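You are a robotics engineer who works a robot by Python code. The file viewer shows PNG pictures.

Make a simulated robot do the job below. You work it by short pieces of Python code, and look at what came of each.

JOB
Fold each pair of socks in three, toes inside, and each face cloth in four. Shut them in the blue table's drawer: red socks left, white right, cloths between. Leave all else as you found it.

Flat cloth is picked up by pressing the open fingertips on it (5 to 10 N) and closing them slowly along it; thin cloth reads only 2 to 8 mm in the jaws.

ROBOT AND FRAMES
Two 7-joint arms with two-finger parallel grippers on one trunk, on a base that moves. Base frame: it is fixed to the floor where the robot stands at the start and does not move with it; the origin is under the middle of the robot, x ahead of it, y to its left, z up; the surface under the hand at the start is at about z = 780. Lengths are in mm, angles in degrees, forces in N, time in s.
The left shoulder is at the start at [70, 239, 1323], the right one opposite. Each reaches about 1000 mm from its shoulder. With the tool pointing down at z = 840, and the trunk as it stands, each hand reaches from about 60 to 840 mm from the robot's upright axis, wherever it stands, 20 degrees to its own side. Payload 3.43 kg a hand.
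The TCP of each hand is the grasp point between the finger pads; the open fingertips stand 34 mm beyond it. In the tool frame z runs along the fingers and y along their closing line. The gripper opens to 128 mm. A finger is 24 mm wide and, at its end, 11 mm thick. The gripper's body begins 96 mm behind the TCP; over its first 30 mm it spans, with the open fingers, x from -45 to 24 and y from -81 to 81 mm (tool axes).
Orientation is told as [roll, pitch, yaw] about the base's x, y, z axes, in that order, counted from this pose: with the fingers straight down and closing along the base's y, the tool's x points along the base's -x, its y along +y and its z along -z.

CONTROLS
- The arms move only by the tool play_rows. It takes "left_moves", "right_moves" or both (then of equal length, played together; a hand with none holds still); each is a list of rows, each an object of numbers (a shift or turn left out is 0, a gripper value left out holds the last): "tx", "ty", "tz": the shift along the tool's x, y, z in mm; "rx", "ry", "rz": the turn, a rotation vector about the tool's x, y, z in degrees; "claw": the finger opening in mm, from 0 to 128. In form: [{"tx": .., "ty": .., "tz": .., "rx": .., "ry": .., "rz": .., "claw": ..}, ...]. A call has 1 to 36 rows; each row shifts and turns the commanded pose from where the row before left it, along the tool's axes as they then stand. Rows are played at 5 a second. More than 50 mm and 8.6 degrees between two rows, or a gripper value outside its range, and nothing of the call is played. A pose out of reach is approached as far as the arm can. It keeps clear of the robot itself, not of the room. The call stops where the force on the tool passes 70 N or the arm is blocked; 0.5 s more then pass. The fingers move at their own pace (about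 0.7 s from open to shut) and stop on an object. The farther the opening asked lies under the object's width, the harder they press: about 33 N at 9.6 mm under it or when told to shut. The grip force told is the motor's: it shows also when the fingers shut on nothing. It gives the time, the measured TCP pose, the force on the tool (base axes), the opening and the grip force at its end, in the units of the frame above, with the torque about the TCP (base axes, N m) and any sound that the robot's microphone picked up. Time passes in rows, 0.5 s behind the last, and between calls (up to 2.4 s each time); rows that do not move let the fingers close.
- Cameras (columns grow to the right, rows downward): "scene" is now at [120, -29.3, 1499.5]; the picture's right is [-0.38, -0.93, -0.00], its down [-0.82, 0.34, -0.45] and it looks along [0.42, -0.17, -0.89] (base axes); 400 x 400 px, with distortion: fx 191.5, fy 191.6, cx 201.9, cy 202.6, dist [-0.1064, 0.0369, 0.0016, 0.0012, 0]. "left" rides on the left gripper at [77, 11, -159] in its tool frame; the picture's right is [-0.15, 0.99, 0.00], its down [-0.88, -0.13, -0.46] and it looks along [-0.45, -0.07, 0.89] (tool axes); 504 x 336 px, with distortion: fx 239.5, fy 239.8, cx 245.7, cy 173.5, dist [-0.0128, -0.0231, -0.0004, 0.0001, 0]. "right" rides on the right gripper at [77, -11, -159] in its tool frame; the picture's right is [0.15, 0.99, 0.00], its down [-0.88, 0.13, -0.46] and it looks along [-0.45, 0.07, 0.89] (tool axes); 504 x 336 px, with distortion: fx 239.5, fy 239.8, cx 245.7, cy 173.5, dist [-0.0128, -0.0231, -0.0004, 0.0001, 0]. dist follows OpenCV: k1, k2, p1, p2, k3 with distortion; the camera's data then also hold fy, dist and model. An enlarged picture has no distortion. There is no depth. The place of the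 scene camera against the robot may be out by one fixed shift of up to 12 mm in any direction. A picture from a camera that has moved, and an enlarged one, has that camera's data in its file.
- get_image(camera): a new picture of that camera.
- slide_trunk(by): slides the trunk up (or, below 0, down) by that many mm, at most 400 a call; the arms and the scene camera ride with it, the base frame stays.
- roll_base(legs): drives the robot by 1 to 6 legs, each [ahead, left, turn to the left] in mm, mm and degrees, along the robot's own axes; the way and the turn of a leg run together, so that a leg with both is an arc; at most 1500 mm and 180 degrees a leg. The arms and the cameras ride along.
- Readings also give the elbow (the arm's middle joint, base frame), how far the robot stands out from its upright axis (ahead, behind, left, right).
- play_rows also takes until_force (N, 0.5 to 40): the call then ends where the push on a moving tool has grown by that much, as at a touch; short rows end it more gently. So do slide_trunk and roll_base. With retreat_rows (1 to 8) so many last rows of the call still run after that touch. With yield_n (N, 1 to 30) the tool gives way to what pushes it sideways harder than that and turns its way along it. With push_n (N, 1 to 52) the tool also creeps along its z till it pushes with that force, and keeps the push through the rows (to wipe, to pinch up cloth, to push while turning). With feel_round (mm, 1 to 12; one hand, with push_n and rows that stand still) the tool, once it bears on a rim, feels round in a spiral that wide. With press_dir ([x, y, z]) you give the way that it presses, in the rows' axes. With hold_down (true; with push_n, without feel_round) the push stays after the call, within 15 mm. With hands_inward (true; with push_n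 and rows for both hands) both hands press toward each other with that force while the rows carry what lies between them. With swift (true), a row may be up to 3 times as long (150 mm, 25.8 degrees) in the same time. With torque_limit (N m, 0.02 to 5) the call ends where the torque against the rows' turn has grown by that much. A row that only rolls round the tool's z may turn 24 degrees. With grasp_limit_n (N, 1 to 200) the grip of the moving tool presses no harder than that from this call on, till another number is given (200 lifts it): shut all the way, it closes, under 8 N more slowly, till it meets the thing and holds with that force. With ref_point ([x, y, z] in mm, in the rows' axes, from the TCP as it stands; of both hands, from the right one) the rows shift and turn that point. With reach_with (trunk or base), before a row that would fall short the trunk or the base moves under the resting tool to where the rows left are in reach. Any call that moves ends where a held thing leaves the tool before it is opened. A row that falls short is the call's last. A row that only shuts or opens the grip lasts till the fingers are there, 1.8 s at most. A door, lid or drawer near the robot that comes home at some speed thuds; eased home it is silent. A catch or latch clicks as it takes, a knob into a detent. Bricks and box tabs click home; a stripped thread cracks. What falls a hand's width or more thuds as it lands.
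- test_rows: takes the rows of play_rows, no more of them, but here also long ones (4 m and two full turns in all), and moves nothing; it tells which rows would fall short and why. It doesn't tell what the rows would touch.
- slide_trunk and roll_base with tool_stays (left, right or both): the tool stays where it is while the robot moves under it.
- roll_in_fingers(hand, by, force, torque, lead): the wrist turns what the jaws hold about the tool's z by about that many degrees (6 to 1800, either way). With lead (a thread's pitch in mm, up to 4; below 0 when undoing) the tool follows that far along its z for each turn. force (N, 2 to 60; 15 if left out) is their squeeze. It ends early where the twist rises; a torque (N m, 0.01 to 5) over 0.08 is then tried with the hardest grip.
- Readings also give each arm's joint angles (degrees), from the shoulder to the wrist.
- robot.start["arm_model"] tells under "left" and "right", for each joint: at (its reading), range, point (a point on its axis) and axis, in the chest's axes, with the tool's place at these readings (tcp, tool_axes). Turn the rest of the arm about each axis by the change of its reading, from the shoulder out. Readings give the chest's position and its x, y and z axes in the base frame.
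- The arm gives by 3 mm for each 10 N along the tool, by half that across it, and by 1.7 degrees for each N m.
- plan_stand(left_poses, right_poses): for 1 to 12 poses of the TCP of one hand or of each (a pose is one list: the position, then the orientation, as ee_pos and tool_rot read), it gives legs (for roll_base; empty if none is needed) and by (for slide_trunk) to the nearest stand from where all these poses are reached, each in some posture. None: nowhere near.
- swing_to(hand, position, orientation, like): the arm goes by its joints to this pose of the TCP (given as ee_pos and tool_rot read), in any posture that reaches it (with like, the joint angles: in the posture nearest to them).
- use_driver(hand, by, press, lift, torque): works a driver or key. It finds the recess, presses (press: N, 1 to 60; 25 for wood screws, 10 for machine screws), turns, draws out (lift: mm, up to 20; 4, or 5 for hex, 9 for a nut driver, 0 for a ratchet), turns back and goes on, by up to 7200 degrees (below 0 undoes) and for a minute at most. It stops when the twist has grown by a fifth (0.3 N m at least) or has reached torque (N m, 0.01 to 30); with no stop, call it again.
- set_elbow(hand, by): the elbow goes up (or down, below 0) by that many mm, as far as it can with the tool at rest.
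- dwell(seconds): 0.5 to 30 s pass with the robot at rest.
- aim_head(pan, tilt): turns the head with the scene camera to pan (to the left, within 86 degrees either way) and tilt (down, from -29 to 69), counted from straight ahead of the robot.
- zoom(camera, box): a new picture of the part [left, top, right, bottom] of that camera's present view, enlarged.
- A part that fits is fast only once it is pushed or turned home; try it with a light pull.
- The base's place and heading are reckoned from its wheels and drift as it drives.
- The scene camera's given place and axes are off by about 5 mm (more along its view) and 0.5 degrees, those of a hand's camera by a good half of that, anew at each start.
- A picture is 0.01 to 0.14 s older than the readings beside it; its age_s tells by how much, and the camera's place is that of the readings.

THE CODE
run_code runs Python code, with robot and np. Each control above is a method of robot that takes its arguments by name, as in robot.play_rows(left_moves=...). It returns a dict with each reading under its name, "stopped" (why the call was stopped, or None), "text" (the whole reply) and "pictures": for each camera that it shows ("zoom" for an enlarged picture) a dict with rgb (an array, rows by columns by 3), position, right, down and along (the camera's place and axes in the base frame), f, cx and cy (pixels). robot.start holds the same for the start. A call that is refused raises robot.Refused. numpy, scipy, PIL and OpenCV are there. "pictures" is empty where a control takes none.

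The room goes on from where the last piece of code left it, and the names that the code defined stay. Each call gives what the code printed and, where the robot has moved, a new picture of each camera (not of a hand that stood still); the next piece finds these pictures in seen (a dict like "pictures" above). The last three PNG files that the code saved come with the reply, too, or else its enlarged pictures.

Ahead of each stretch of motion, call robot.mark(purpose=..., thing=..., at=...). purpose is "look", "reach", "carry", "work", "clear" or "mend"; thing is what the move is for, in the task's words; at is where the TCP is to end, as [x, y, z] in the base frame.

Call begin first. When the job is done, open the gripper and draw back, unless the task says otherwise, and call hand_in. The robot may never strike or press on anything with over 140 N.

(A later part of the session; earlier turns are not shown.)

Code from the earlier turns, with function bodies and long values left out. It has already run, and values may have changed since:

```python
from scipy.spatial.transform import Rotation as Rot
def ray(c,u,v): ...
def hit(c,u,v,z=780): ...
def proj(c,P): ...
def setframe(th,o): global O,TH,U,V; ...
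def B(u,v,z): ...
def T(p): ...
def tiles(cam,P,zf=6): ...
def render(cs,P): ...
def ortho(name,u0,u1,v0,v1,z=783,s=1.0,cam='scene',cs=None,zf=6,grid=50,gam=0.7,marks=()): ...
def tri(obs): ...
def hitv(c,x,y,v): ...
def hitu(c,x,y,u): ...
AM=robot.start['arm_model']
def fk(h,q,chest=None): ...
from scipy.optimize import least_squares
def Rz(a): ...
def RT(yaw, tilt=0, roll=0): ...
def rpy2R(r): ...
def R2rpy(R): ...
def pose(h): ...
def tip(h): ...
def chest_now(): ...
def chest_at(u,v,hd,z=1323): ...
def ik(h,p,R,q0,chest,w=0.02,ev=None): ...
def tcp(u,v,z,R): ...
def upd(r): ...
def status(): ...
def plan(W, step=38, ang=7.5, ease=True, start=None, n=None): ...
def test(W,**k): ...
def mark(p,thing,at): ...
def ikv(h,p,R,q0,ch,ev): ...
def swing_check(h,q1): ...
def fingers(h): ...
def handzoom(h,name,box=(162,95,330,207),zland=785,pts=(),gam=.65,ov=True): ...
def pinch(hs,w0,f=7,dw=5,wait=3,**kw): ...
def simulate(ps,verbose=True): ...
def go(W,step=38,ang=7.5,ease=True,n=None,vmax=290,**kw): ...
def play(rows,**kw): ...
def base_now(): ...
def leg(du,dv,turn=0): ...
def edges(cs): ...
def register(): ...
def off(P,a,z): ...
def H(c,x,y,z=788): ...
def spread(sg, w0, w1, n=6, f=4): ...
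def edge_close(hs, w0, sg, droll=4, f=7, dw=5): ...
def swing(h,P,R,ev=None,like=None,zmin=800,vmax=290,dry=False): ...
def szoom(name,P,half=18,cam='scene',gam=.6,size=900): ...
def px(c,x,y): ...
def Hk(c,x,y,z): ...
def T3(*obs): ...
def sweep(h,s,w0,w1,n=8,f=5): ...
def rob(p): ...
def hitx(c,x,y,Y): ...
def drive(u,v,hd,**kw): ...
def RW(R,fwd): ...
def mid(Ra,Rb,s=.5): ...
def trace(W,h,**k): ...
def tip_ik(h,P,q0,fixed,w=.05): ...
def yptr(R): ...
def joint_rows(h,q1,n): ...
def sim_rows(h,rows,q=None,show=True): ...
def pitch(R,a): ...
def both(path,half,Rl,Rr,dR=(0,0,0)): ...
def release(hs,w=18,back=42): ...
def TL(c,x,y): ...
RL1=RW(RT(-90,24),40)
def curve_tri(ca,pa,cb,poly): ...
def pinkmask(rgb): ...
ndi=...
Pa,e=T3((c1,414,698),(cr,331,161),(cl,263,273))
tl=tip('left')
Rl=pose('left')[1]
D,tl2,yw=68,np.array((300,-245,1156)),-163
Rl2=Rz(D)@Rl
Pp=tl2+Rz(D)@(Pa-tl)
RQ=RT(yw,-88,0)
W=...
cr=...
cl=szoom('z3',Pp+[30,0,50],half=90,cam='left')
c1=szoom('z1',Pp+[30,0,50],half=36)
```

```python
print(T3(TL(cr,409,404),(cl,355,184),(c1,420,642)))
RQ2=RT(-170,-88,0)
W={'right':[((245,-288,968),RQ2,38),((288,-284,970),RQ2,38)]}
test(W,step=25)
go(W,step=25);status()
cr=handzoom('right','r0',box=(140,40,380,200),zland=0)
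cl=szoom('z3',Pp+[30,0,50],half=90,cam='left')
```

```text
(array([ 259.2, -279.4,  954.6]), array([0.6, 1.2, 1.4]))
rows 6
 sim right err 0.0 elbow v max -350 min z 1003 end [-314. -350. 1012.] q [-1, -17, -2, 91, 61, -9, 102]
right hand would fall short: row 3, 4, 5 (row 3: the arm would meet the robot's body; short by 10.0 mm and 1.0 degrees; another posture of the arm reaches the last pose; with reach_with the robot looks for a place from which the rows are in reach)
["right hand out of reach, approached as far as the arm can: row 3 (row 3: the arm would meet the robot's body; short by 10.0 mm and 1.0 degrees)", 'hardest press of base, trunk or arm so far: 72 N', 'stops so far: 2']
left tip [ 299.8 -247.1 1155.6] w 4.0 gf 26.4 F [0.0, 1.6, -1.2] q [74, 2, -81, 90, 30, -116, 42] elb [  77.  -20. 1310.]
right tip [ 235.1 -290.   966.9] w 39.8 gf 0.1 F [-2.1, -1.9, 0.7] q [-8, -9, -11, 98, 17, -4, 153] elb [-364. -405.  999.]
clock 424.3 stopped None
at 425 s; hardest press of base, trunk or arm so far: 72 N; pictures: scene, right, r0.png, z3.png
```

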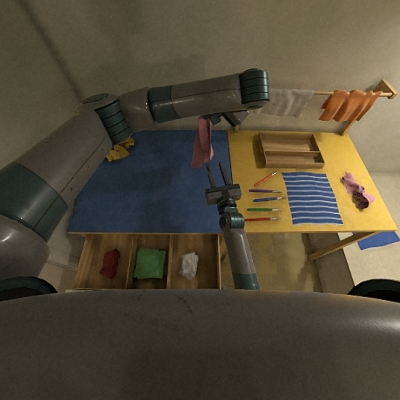

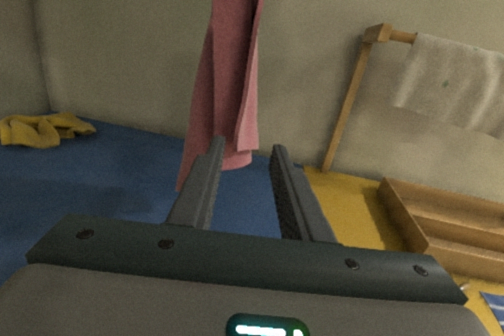

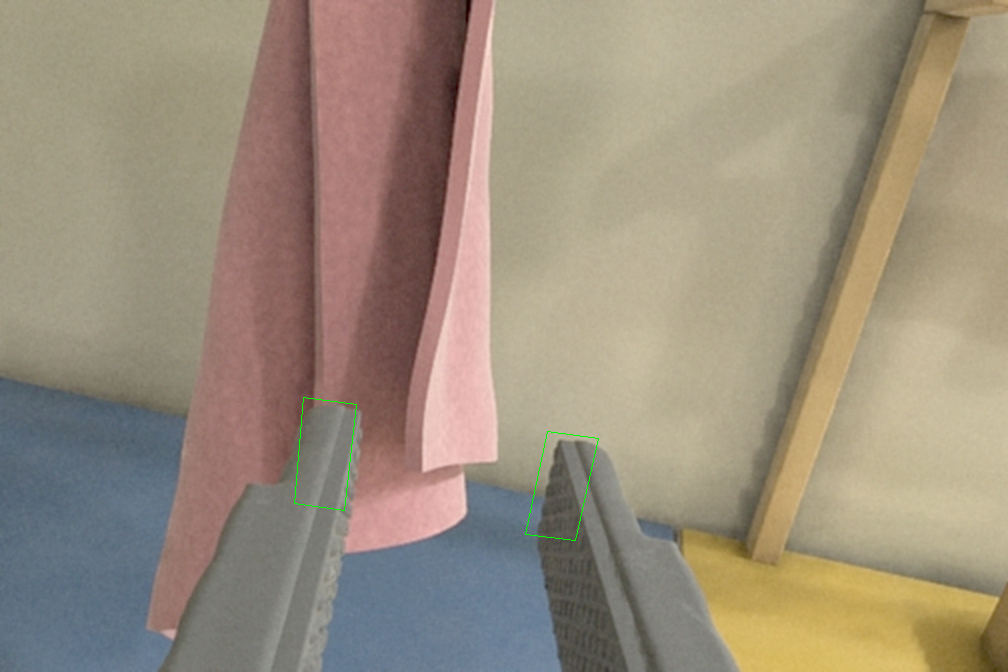

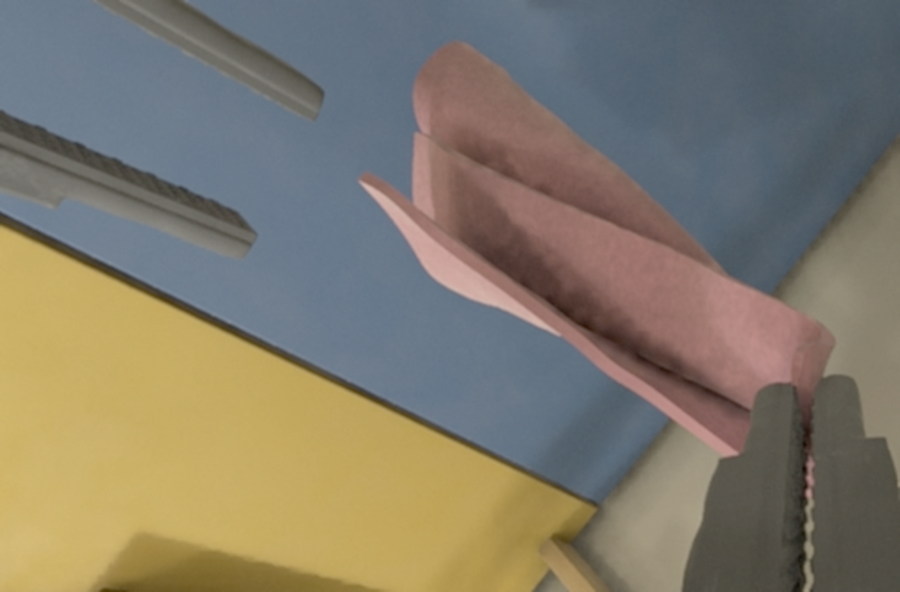

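```python
print(R2rpy(pose('right')[1]),R2rpy(RQ),R2rpy(RQ2))
def ok(W,**k):
    rows,_=plan(W,**k);t=robot.test_rows(**{h+'_moves':r[:36] for h,r in rows.items()})['text'].split('\nat ')[0]
    return t
for yw,tl_ in [(-168,-88),(-163,-88),(-158,-88),(-165,-82)]:
    Rq=RT(yw,tl_,0);W={'right':[((288,-284,970),Rq,38)]};print(yw,tl_,ok(W,step=25));simulate(plan(W,step=25)[1])
```

```text
[  1.9  88.1 172.7] [ -0.          88.         176.30193815] [  0.          88.         169.30193815]
-168 -88 every row is in reach
 sim right err 0.0 elbow v max -404 min z 998 end [-308. -404.  999.] q [0, -9, -10, 91, 17, -5, 154]
-163 -88 every row is in reach
 sim right err 0.0 elbow v max -415 min z 994 end [-296. -451.  995.] q [1, -3, -15, 91, 21, -5, 156]
-158 -88 every row is in reach
 sim right err 0.0 elbow v max -424 min z 993 end [-280. -499.  996.] q [4, 4, -20, 91, 26, -5, 159]
-165 -82 every row is in reach
 sim right err 0.0 elbow v max -404 min z 998 end [-305. -404.  999.] q [0, -9, -9, 96, 17, -17, 154]
at 426 s; hardest press of base, trunk or arm so far: 72 N; pictures: scene
```

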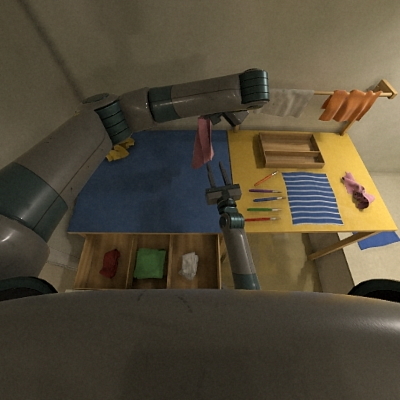

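```python
Rq=RT(-165,-85,0);W={'right':[((288,-284,969),Rq,38)]}
assert ok(W,step=25)=='every row is in reach'
go(W,step=25);status()
cr=handzoom('right','r0',box=(140,40,380,200),zland=0)
play({'right':[{'claw':20},{'claw':0},{}]});status()
cr=handzoom('right','r',box=(140,40,380,200),ov=False)
cl=szoom('z3',Pp+[30,0,50],half=90,cam='left')
```

```text
['hardest press of base, trunk or arm so far: 72 N', 'stops so far: 2']
left tip [ 300.  -246.9 1155.4] w 4.0 gf 26.9 F [0.3, 1.7, -1.3] q [74, 2, -81, 90, 30, -116, 42] elb [  77.  -20. 1310.]
right tip [ 287.7 -284.3  969.1] w 39.8 gf 0.0 F [-2.1, -2.1, 0.8] q [0, -8, -11, 94, 19, -11, 153] elb [-308. -417.  997.]
clock 427.2 stopped None
['hardest press of base, trunk or arm so far: 72 N', 'stops so far: 2']
left tip [ 300.1 -246.9 1155.4] w 4.0 gf 25.6 F [-0.2, 1.7, -1.5] q [74, 2, -81, 90, 30, -116, 42] elb [  77.  -20. 1310.]
right tip [ 288.9 -284.5  968.9] w 2.8 gf 33.3 F [-2.3, -2.1, 0.6] q [0, -8, -10, 94, 19, -11, 153] elb [-307. -416.  997.]
clock 428.4 stopped None
at 429 s; hardest press of base, trunk or arm so far: 72 N; pictures: scene, right, r0.png, r.png, z3.png
```

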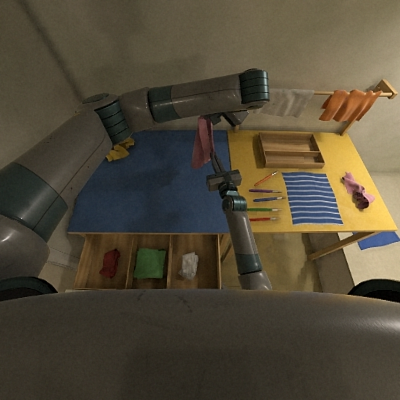

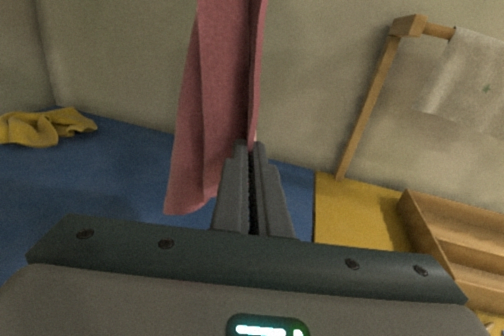

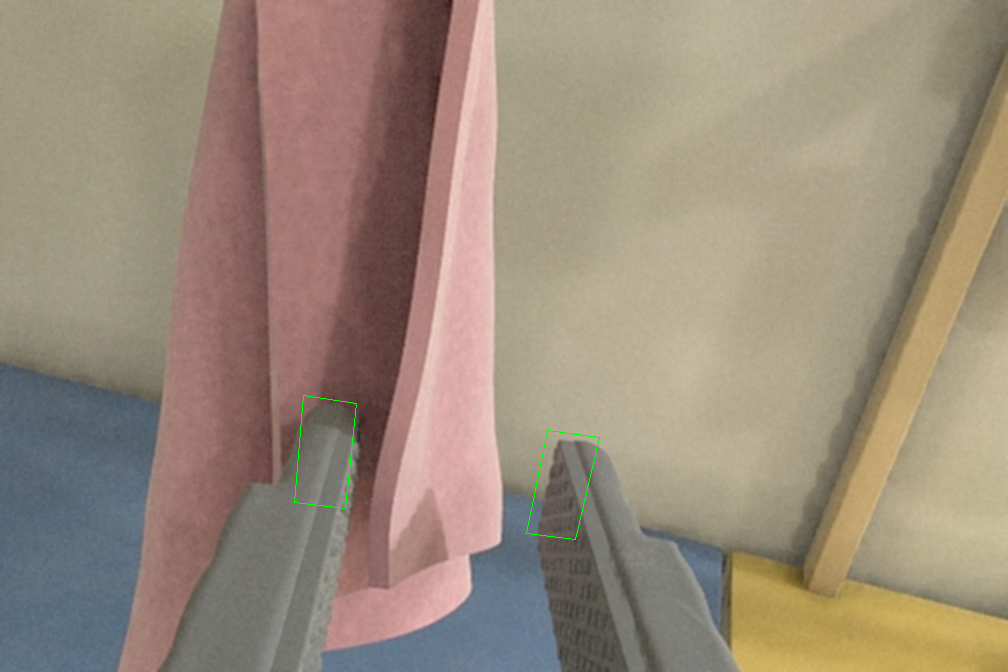

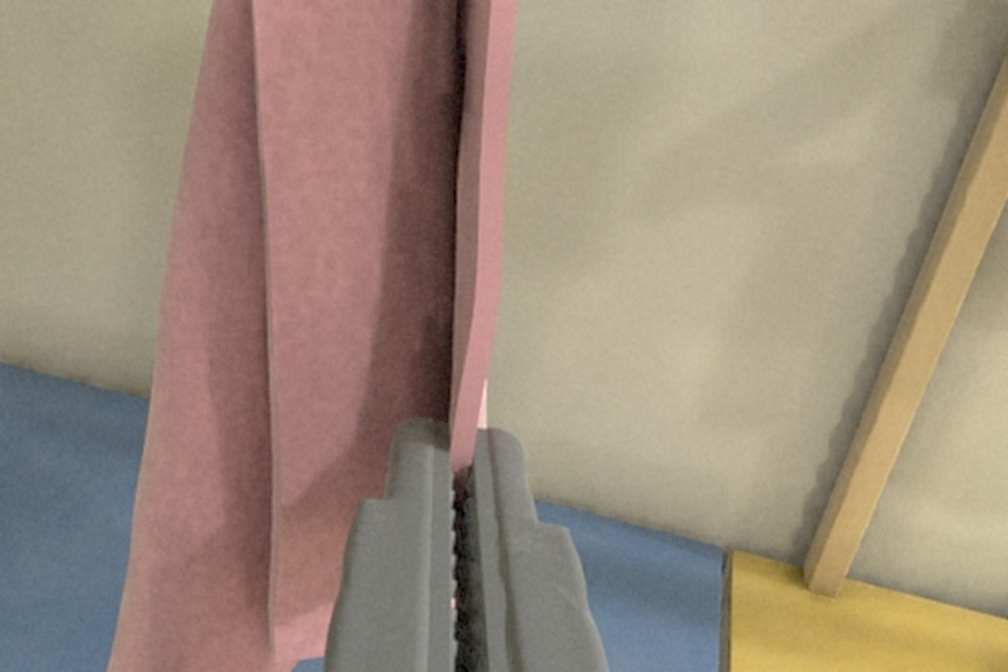

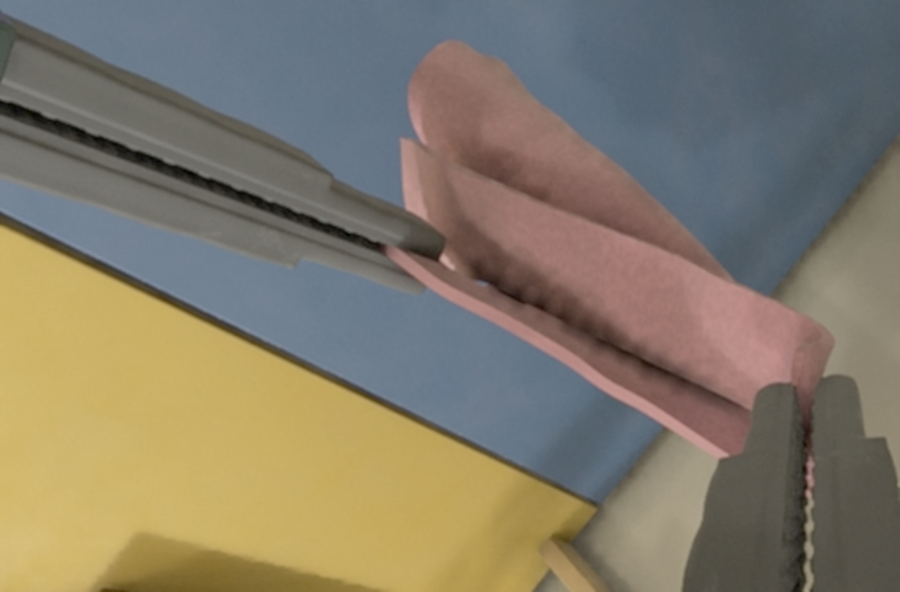

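```python
Rl0=pose('left')[1];Rr0=pose('right')[1];RR3=RW(RT(-90,-24),40)
def spreadW(u0,vc_,half=112):
    l0=tip('left');r0=tip('right');l3=np.array((u0,vc_+half,1085.));r3=np.array((u0,vc_-half,1085.))
    L=[];R=[]
    for s in (.33,.66,1):
        m=(l0+r0)/2*(1-s)+(l3+r3)/2*s;d0=l0-r0;d3=l3-r3
        d=d0/np.linalg.norm(d0)*(1-s)+d3/np.linalg.norm(d3)*s;d/=np.linalg.norm(d)
        n=np.linalg.norm(d0)+(2*half-np.linalg.norm(d0))*s**2
        L.append((m+d*n/2,mid(Rl0,RL1,s)));R.append((m-d*n/2,mid(Rr0,RR3,s)))
    return {'left':L,'right':R}
for u0,vc_ in [(150,-170),(220,-170),(220,-210),(260,-210)]:
    W=spreadW(u0,vc_);print(u0,vc_);simulate(plan(W)[1]);print(ok(W))
```

```text
150 -170
 sim left err 0.0 elbow v max 364 min z 1304 end [-122.  364. 1338.] q [70, 62, -95, 135, 30, -50, -7]
 sim right err 0.0 elbow v max -432 min z 993 end [-149. -611. 1058.] q [24, 21, -36, 134, 24, -91, 135]
every row is in reach
220 -170
 sim left err 0.0 elbow v max 345 min z 1307 end [ -92.  345. 1341.] q [72, 58, -93, 123, 38, -45, -15]
 sim right err 0.0 elbow v max -432 min z 994 end [-109. -613. 1083.] q [30, 21, -36, 122, 28, -85, 133]
every row is in reach
220 -210
 sim left err 0.0 elbow v max 321 min z 1307 end [ -64.  321. 1330.] q [72, 52, -93, 124, 35, -50, -10]
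 sim right err 0.0 elbow v max -434 min z 994 end [-119. -657. 1097.] q [30, 27, -35, 124, 33, -82, 133]
every row is in reach
260 -210
 sim left err 0.0 elbow v max 309 min z 1309 end [ -50.  309. 1333.] q [73, 50, -92, 117, 40, -46, -15]
 sim right err 0.0 elbow v max -434 min z 994 end [ -96. -652. 1111.] q [34, 27, -36, 117, 35, -79, 131]
every row is in reach
at 429 s; hardest press of base, trunk or arm so far: 72 N; pictures: scene
```

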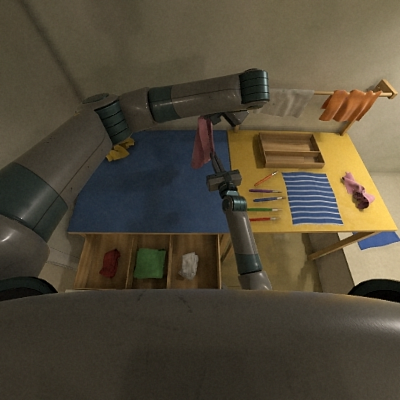

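```python
def swivel(h,X,R,q0,evs):
    ch=chest_now();out=[]
    rg=np.array(AM[h]['range'])
    for ez in evs:
        def f(q):
            pts,Rt=fk(h,q,ch);return np.concatenate([pts[7]-X,Rot.from_matrix(Rt@R.T).as_rotvec()*300,[0.05*(pts[3][2]-ez)]])
        s=least_squares(f,np.clip(q0,rg[:,0]+.1,rg[:,1]-.1),bounds=(rg[:,0],rg[:,1]));q0=s.x
        print(ez,q0.round().astype(int),T(fk(h,q0,ch)[0][3]).round())
    return q0
W=spreadW(200,-190);trace(W,'left')
P,R=W['left'][1];swivel('left',tcp(*P,R),R,np.array([72,30,-90,115,30,-80,10.]),[1350,1300,1250,1200,1150,1100,1070])
```

```text
1 [  74    4  -82   93   30 -114   40] 0.0 [  78.    1. 1308.]
2 [  74    9  -83  100   30 -112   38] 0.0 [  76.   36. 1307.]
3 [  74   14  -83  107   30 -109   35] 0.0 [  72.   71. 1306.]
4 [  74   18  -84  112   30 -105   32] 0.0 [  64.  106. 1307.]
5 [  73   23  -85  117   30 -101   28] 0.0 [  53.  141. 1308.]
6 [ 73  29 -85 121  30 -95  25] 0.0 [  38.  178. 1308.]
7 [ 72  34 -86 125  29 -89  20] 0.0 [  20.  213. 1309.]
8 [ 72  39 -87 127  29 -82  16] 0.0 [  -1.  245. 1311.]
9 [ 71  44 -88 128  29 -74  10] 0.0 [ -22.  274. 1314.]
10 [ 71  48 -89 129  30 -66   5] 0.0 [ -44.  299. 1319.]
11 [ 71  52 -91 128  31 -58  -1] 0.0 [ -64.  320. 1326.]
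12 [ 71  55 -93 128  33 -52  -7] 0.0 [ -79.  333. 1331.]
13 [ 72  56 -94 127  34 -49 -10] 0.0 [ -86.  339. 1334.]
1350 [ 79  40 -97 127  29 -77  21] [   6.  250. 1350.]
1300 [ 69  40 -85 127  28 -81  13] [  -8.  250. 1300.]
1250 [ 60  38 -73 127  27 -85   5] [ -25.  242. 1250.]
1200 [ 51  35 -61 127  25 -90  -4] [ -43.  224. 1200.]
1150 [ 42  30 -49 127  21 -94 -14] [ -65.  194. 1150.]
1100 [ 34  22 -37 127  17 -98 -27] [ -90.  146. 1100.]
1070 [  29   15  -29  127   12 -101  -37] [-109.  100. 1070.]
at 429 s; hardest press of base, trunk or arm so far: 72 N; pictures: none, as the robot has not moved
```

```python
W=spreadW(200,-195);Wend={h:w[2:] for h,w in W.items()};W1={h:w[:2] for h,w in W.items()}
assert ok(W1)=='every row is in reach'
mark('work','pink face cloth',(200,-195,1085))
go(W1);status()
c1=szoom('z1',(220,-220,980),half=50)
r=upd(robot.set_elbow(hand='left',by=-200));print([l for l in r['text'].split('\n') if not l.startswith(('left_','right_','chest','head','trunk','robot','stands'))]);status()
simulate(plan(Wend)[1]);print(ok(Wend))
```

```text
['hardest press of base, trunk or arm so far: 72 N', 'stops so far: 2']
left tip [ 234.5 -125.3 1120.3] w 4.0 gf 26.6 F [0.8, 0.0, -0.4] q [76, 40, -93, 128, 29, -78, 19] elb [   1.  250. 1337.]
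right tip [ 229.  -311.9 1034.9] w 2.8 gf 32.9 F [-0.3, -2.3, -0.1] q [10, 18, -23, 120, 23, -59, 139] elb [-234. -600. 1022.]
clock 431.2 stopped None
['clock: 434.0', 'hardest press of base, trunk or arm so far: 72 N', 'stops so far: 2']
left tip [ 234.6 -125.1 1120.4] w 4.0 gf 26.8 F [0.6, 0.0, -0.5] q [41, 29, -47, 128, 21, -96, -16] elb [ -68.  184. 1142.]
right tip [ 229.1 -311.7 1034.9] w 2.8 gf 33.1 F [-0.7, -2.6, 0.4] q [10, 18, -23, 120, 23, -59, 139] elb [-233. -600. 1022.]
clock 434.0 stopped None
 sim left err 0.0 elbow v max 294 min z 1143 end [-141.  294. 1174.] q [35, 46, -44, 127, 41, -69, -38]
 sim right err 0.0 elbow v max -607 min z 1030 end [-132. -630. 1077.] q [27, 23, -33, 127, 30, -86, 132]
every row is in reach
at 434 s; hardest press of base, trunk or arm so far: 72 N; pictures: scene, right, left, z1.png
```

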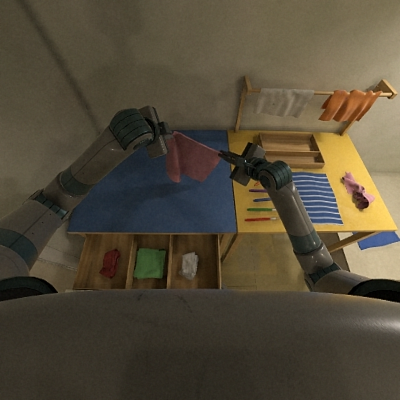

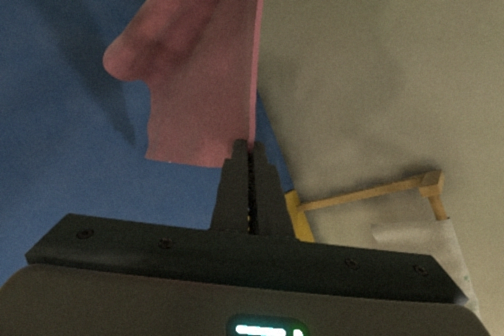

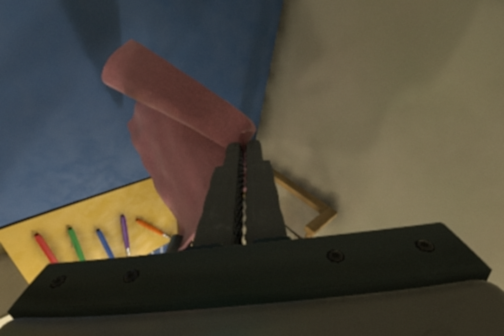

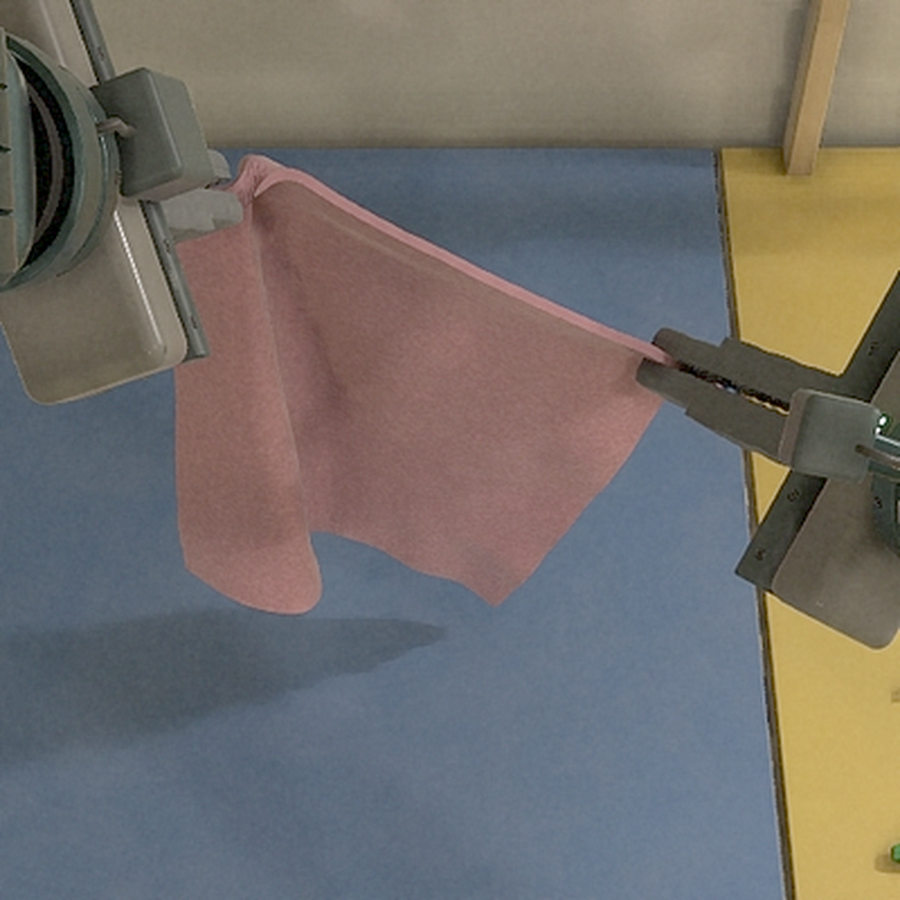

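```python
vc=-205;RL3=RW(RT(-90,16),40)
Wend={'left':[((215,vc+109,1085),RL3)],'right':[((215,vc-109,1085),RR3)]}
simulate(plan(Wend)[1]);assert ok(Wend)=='every row is in reach'
go(Wend,vmax=275);status()
c1=szoom('z1',(215,vc,980),half=46)
cl=szoom('z2',(215,vc,1000),half=140,cam='left')
cr=szoom('z3',(215,vc,1000),half=140,cam='right')
```

```text
sim left err 0.0 elbow v max 255 min z 1143 end [-104.  255. 1164.] q [39, 39, -48, 127, 33, -81, -33]
 sim right err 0.0 elbow v max -607 min z 1030 end [-126. -635. 1082.] q [28, 24, -32, 124, 31, -85, 131]
['hardest press of base, trunk or arm so far: 72 N', 'stops so far: 2']
left tip [ 215.2  -96.2 1084.8] w 4.0 gf 26.1 F [1.2, 0.1, -0.5] q [38, 40, -48, 127, 33, -80, -33] elb [-107.  257. 1166.]
right tip [ 214.7 -313.6 1084.8] w 2.8 gf 33.2 F [0.0, -2.4, -0.3] q [28, 24, -33, 125, 31, -85, 132] elb [-125. -638. 1084.]
clock 438.0 stopped None
at 439 s; hardest press of base, trunk or arm so far: 72 N; pictures: scene, right, left, z1.png, z2.png, z3.png
```

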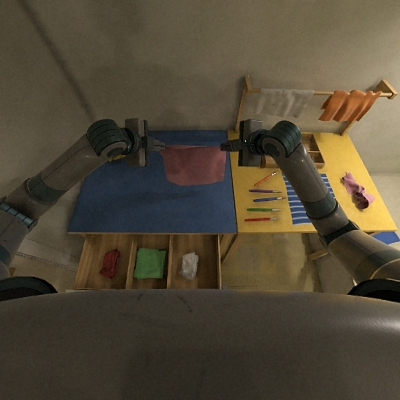

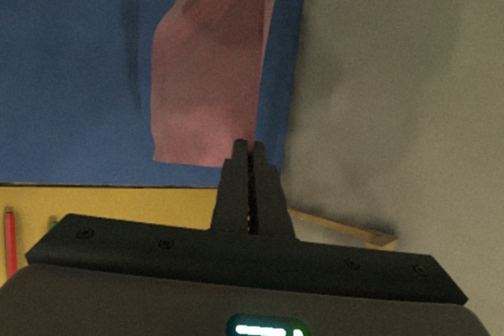

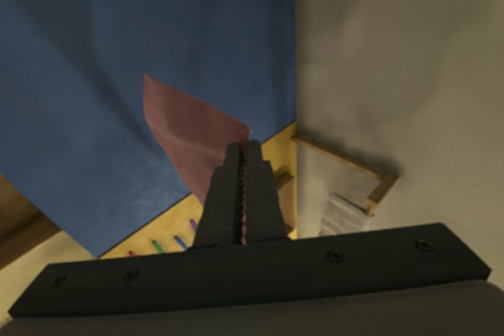

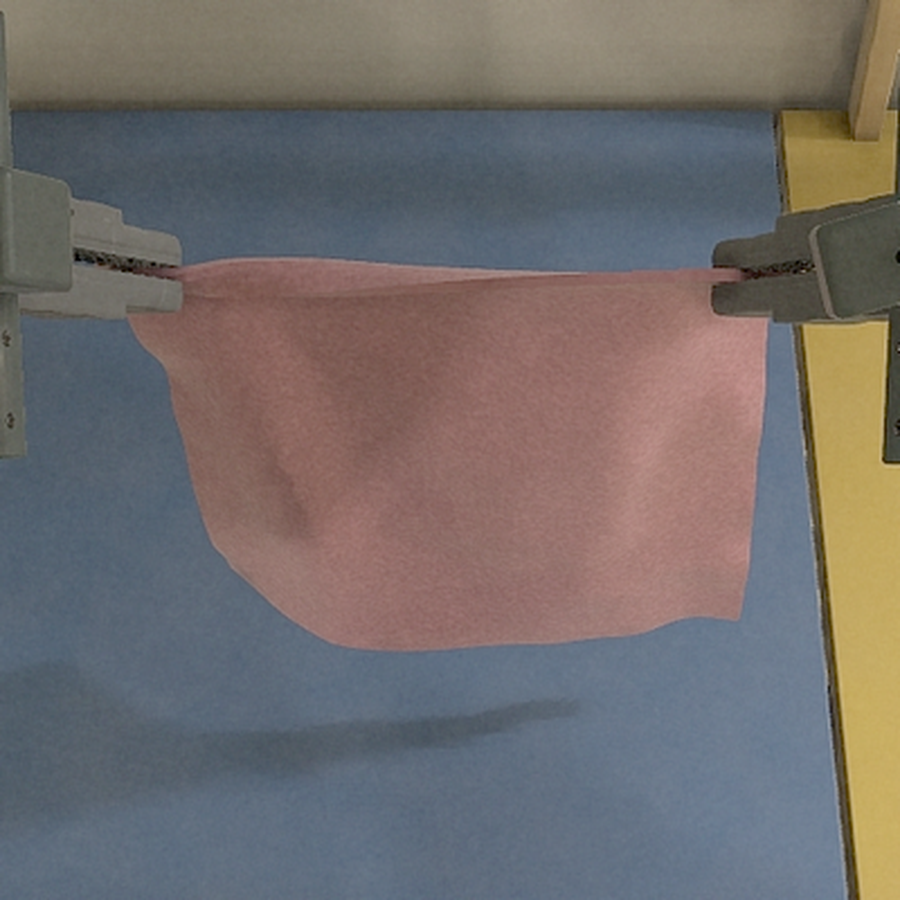

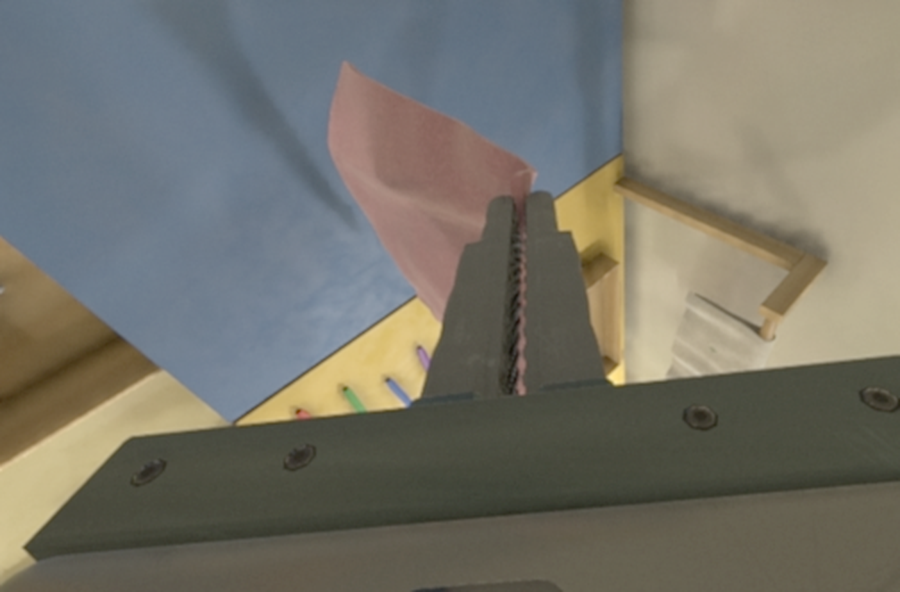

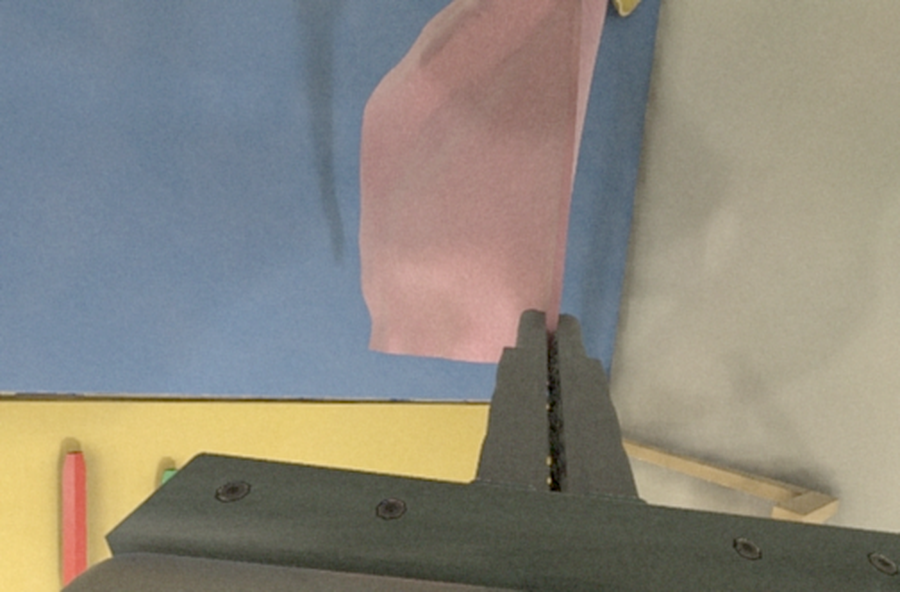

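```python
for i in range(6): robot.get_image(camera='scene')
c1=szoom('z1',(215,vc,980),half=46)
cl=szoom('z2',(215,-120,950),half=70,cam='left')
cr=szoom('z3',(215,vc,950),half=110,cam='right')
```

```text
at 441 s; hardest press of base, trunk or arm so far: 72 N; pictures: z1.png, z2.png, z3.png
```

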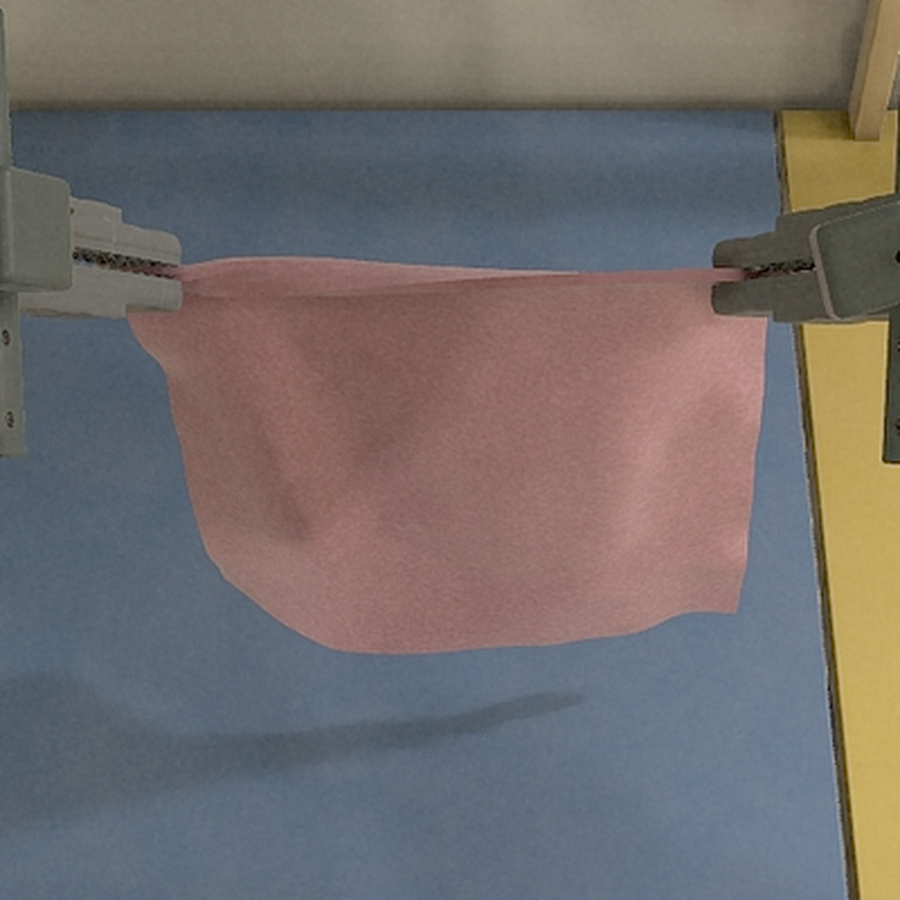

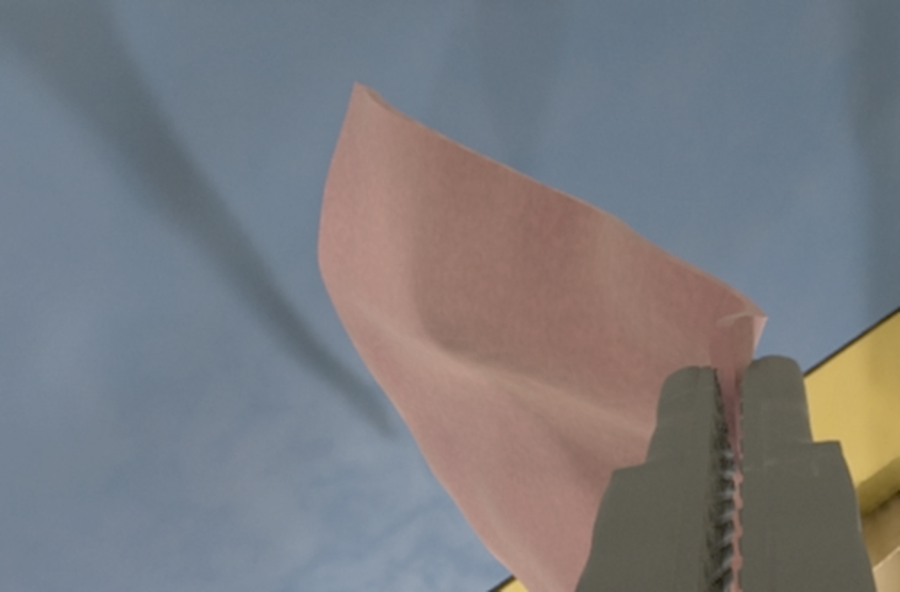

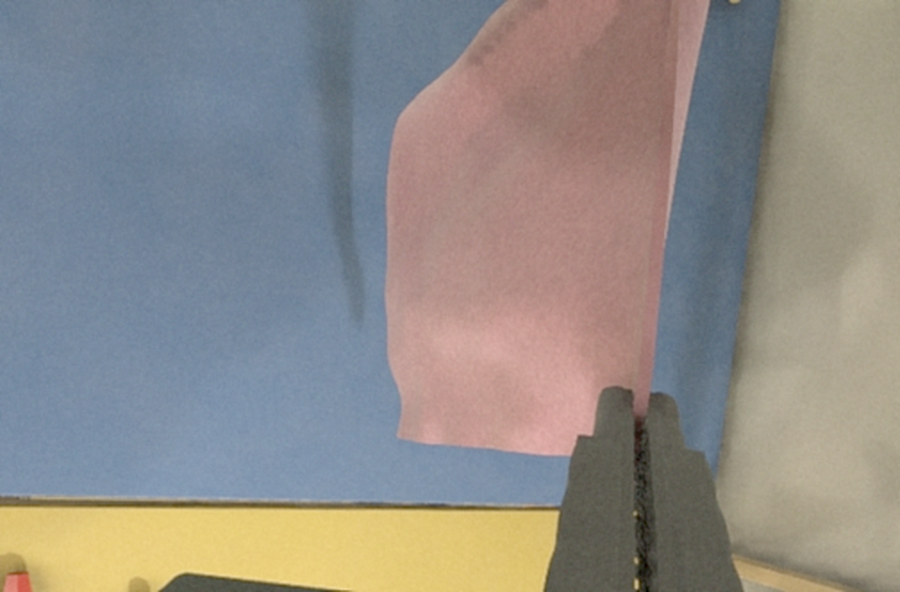

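```python
print('LL',T3((cl,356,82),(c1,210,558)));print('LR',T3((cr,399,437),(c1,738,613)))
print(curve_tri(cl,(319,255),c1,[(210,558),(260,605),(330,647),(400,654),(550,645)]))
print(curve_tri(cl,(335,160),c1,[(210,558),(260,605),(330,647),(400,654),(550,645)]))
print(curve_tri(cr,(387,280),c1,[(330,647),(400,654),(550,645),(640,632),(738,613)]))
print(curve_tri(cr,(400,120),c1,[(210,558),(260,605),(330,647),(400,654),(550,645)]))
print('left edge',curve_tri(cl,(590,203),c1,[(128,318),(165,370),(180,440),(210,558)]),curve_tri(cl,(765,320),c1,[(128,318),(165,370),(180,440),(210,558)]))
```

```text
LL (array([242.1, -79. , 867.3]), array([3.1, 3.1]))
LR (array([ 242.1, -340.7,  825.6]), array([2.5, 2.5]))
(array([ 196.1, -112. ,  897.9]), np.float64(1.6), array([260., 605.]))
(array([ 227.1, -103.6,  852.2]), np.float64(1.6), array([260., 605.]))
(array([ 222.9, -235.6,  823.9]), np.float64(1.8), array([529., 646.]))
(array([ 217.5, -134.9,  832.4]), np.float64(1.0), array([325., 644.]))
left edge (array([240.1, -84.1, 999.9]), np.float64(0.8), array([168., 385.])) (array([ 222.8,  -83.3, 1072.3]), np.float64(19.4), array([128., 318.]))
at 441 s; hardest press of base, trunk or arm so far: 72 N; pictures: none, as the robot has not moved
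```

```python
W=both([(182,1052),(215,1030),(262,1012),(305,982)],110,RL3,RR3)
simulate(plan(W,step=24)[1]);assert ok(W,step=24)=='every row is in reach'
mark('work','pink face cloth',(415,vc,868))
go(W,step=24,vmax=280);status()
c1=szoom('z1',(260,vc,860),half=42)
cl=szoom('z2',(250,-120,850),half=80,cam='left')
```

```text
sim left err 0.0 elbow v max 264 min z 1141 end [ -95.  221. 1141.] q [38, 34, -52, 103, 30, -62, -42]
 sim right err 0.0 elbow v max -615 min z 1067 end [-118. -615. 1079.] q [29, 21, -35, 100, 32, -65, 120]
['hardest press of base, trunk or arm so far: 72 N', 'stops so far: 2']
left tip [305.6 -94.4 982.1] w 4.0 gf 26.8 F [-0.5, -1.6, -0.4] q [38, 35, -52, 104, 30, -62, -42] elb [ -98.  222. 1143.]
right tip [ 305.6 -315.4  981.8] w 2.8 gf 33.2 F [-0.2, -0.9, -0.3] q [28, 21, -35, 101, 31, -66, 120] elb [-120. -616. 1076.]
clock 444.2 stopped None
at 444 s; hardest press of base, trunk or arm so far: 72 N; pictures: scene, right, left, z1.png, z2.png
```

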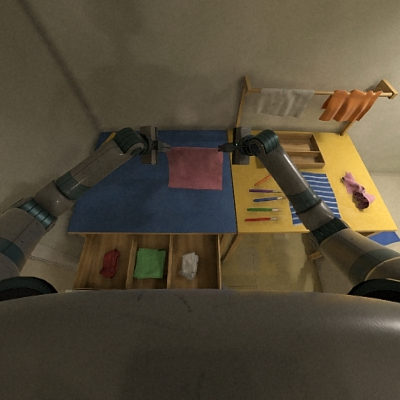

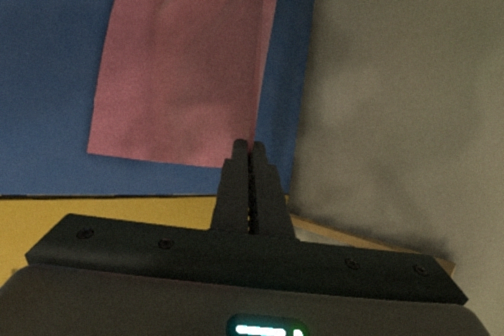

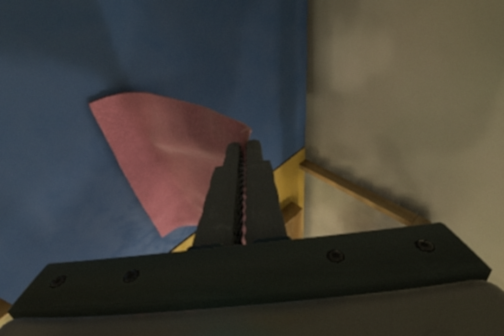

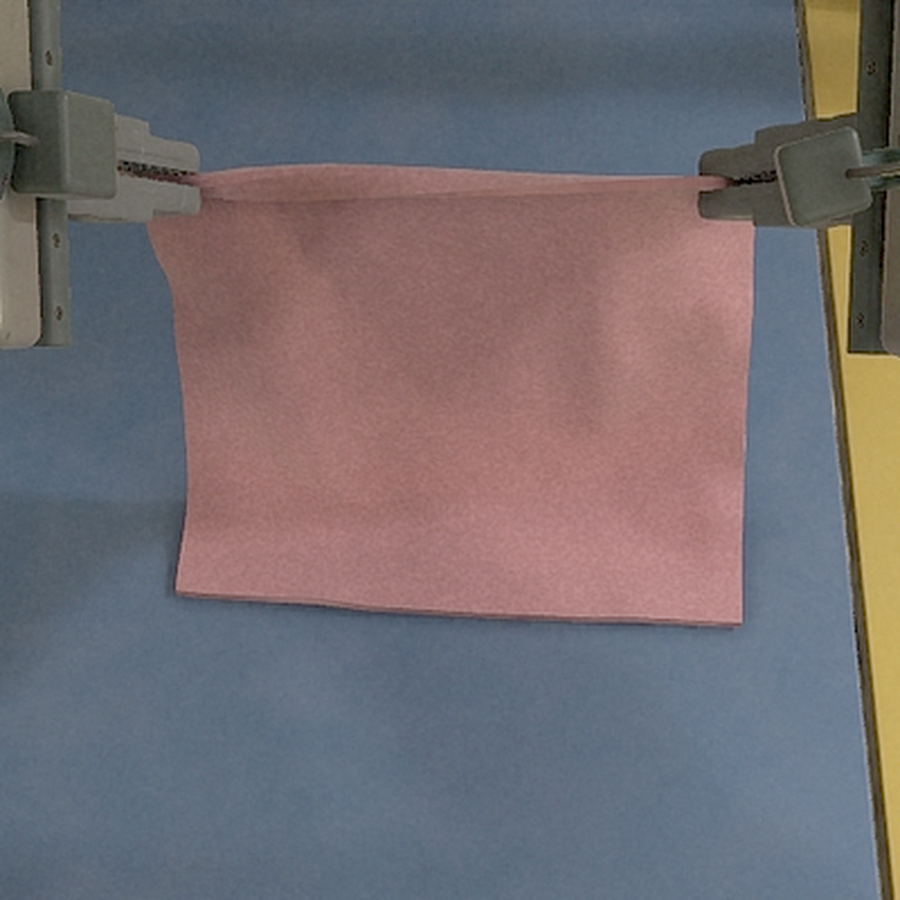

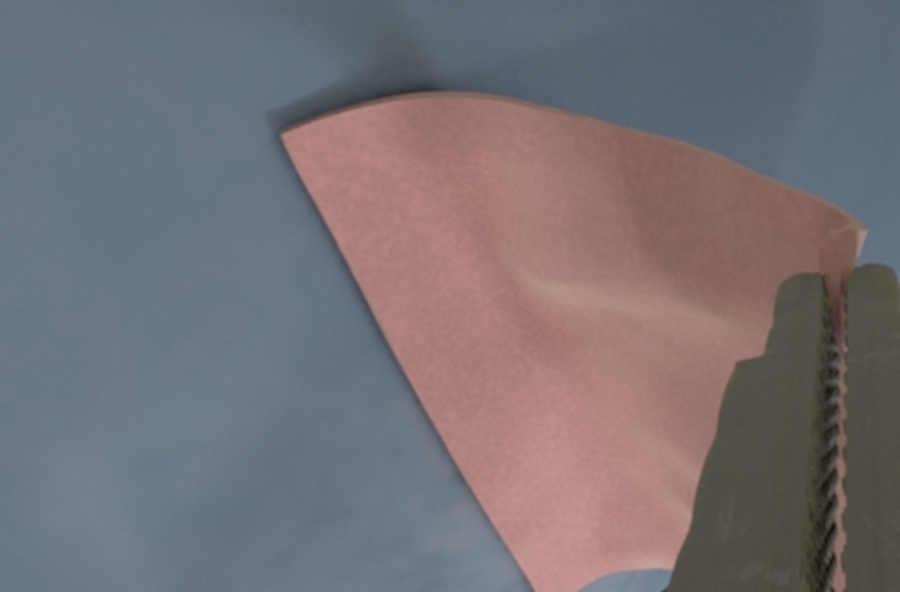

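```python
print(Hk(c1,178,592,784),Hk(c1,742,623,784))
W=both([(352,935),(402,878)],110,RL3,RR3)
W2=both([(352,935),(402,878),(375,884),(330,874)],110,RL3,RR3)
simulate(plan(W2,step=30)[1]);assert ok(W2,step=30)=='every row is in reach'
go(W2,step=30,vmax=280);status()
c1=szoom('z1',(290,vc,820),half=36)
cs,_=ortho('o1',150,450,-400,0,s=2.4,z=784,grid=20)
```

```text
[237.3 -71.3 784. ] [ 219.8 -340.1  784. ]
 sim left err 0.0 elbow v max 215 min z 1110 end [-103.  185. 1110.] q [34, 29, -53, 86, 27, -48, -48]
 sim right err 0.0 elbow v max -560 min z 1063 end [-126. -586. 1063.] q [27, 17, -36, 82, 32, -49, 111]
['hardest press of base, trunk or arm so far: 72 N', 'stops so far: 2']
left tip [329.9 -95.4 874. ] w 4.0 gf 26.7 F [0.9, -0.9, 0.2] q [34, 29, -54, 86, 27, -48, -47] elb [-105.  187. 1112.]
right tip [ 329.8 -315.7  873.9] w 2.8 gf 33.3 F [1.0, -1.2, -0.2] q [27, 18, -37, 83, 32, -49, 112] elb [-128. -591. 1063.]
clock 446.7 stopped None
at 447 s; hardest press of base, trunk or arm so far: 72 N; pictures: scene, right, left, z1.png, o1.png
```

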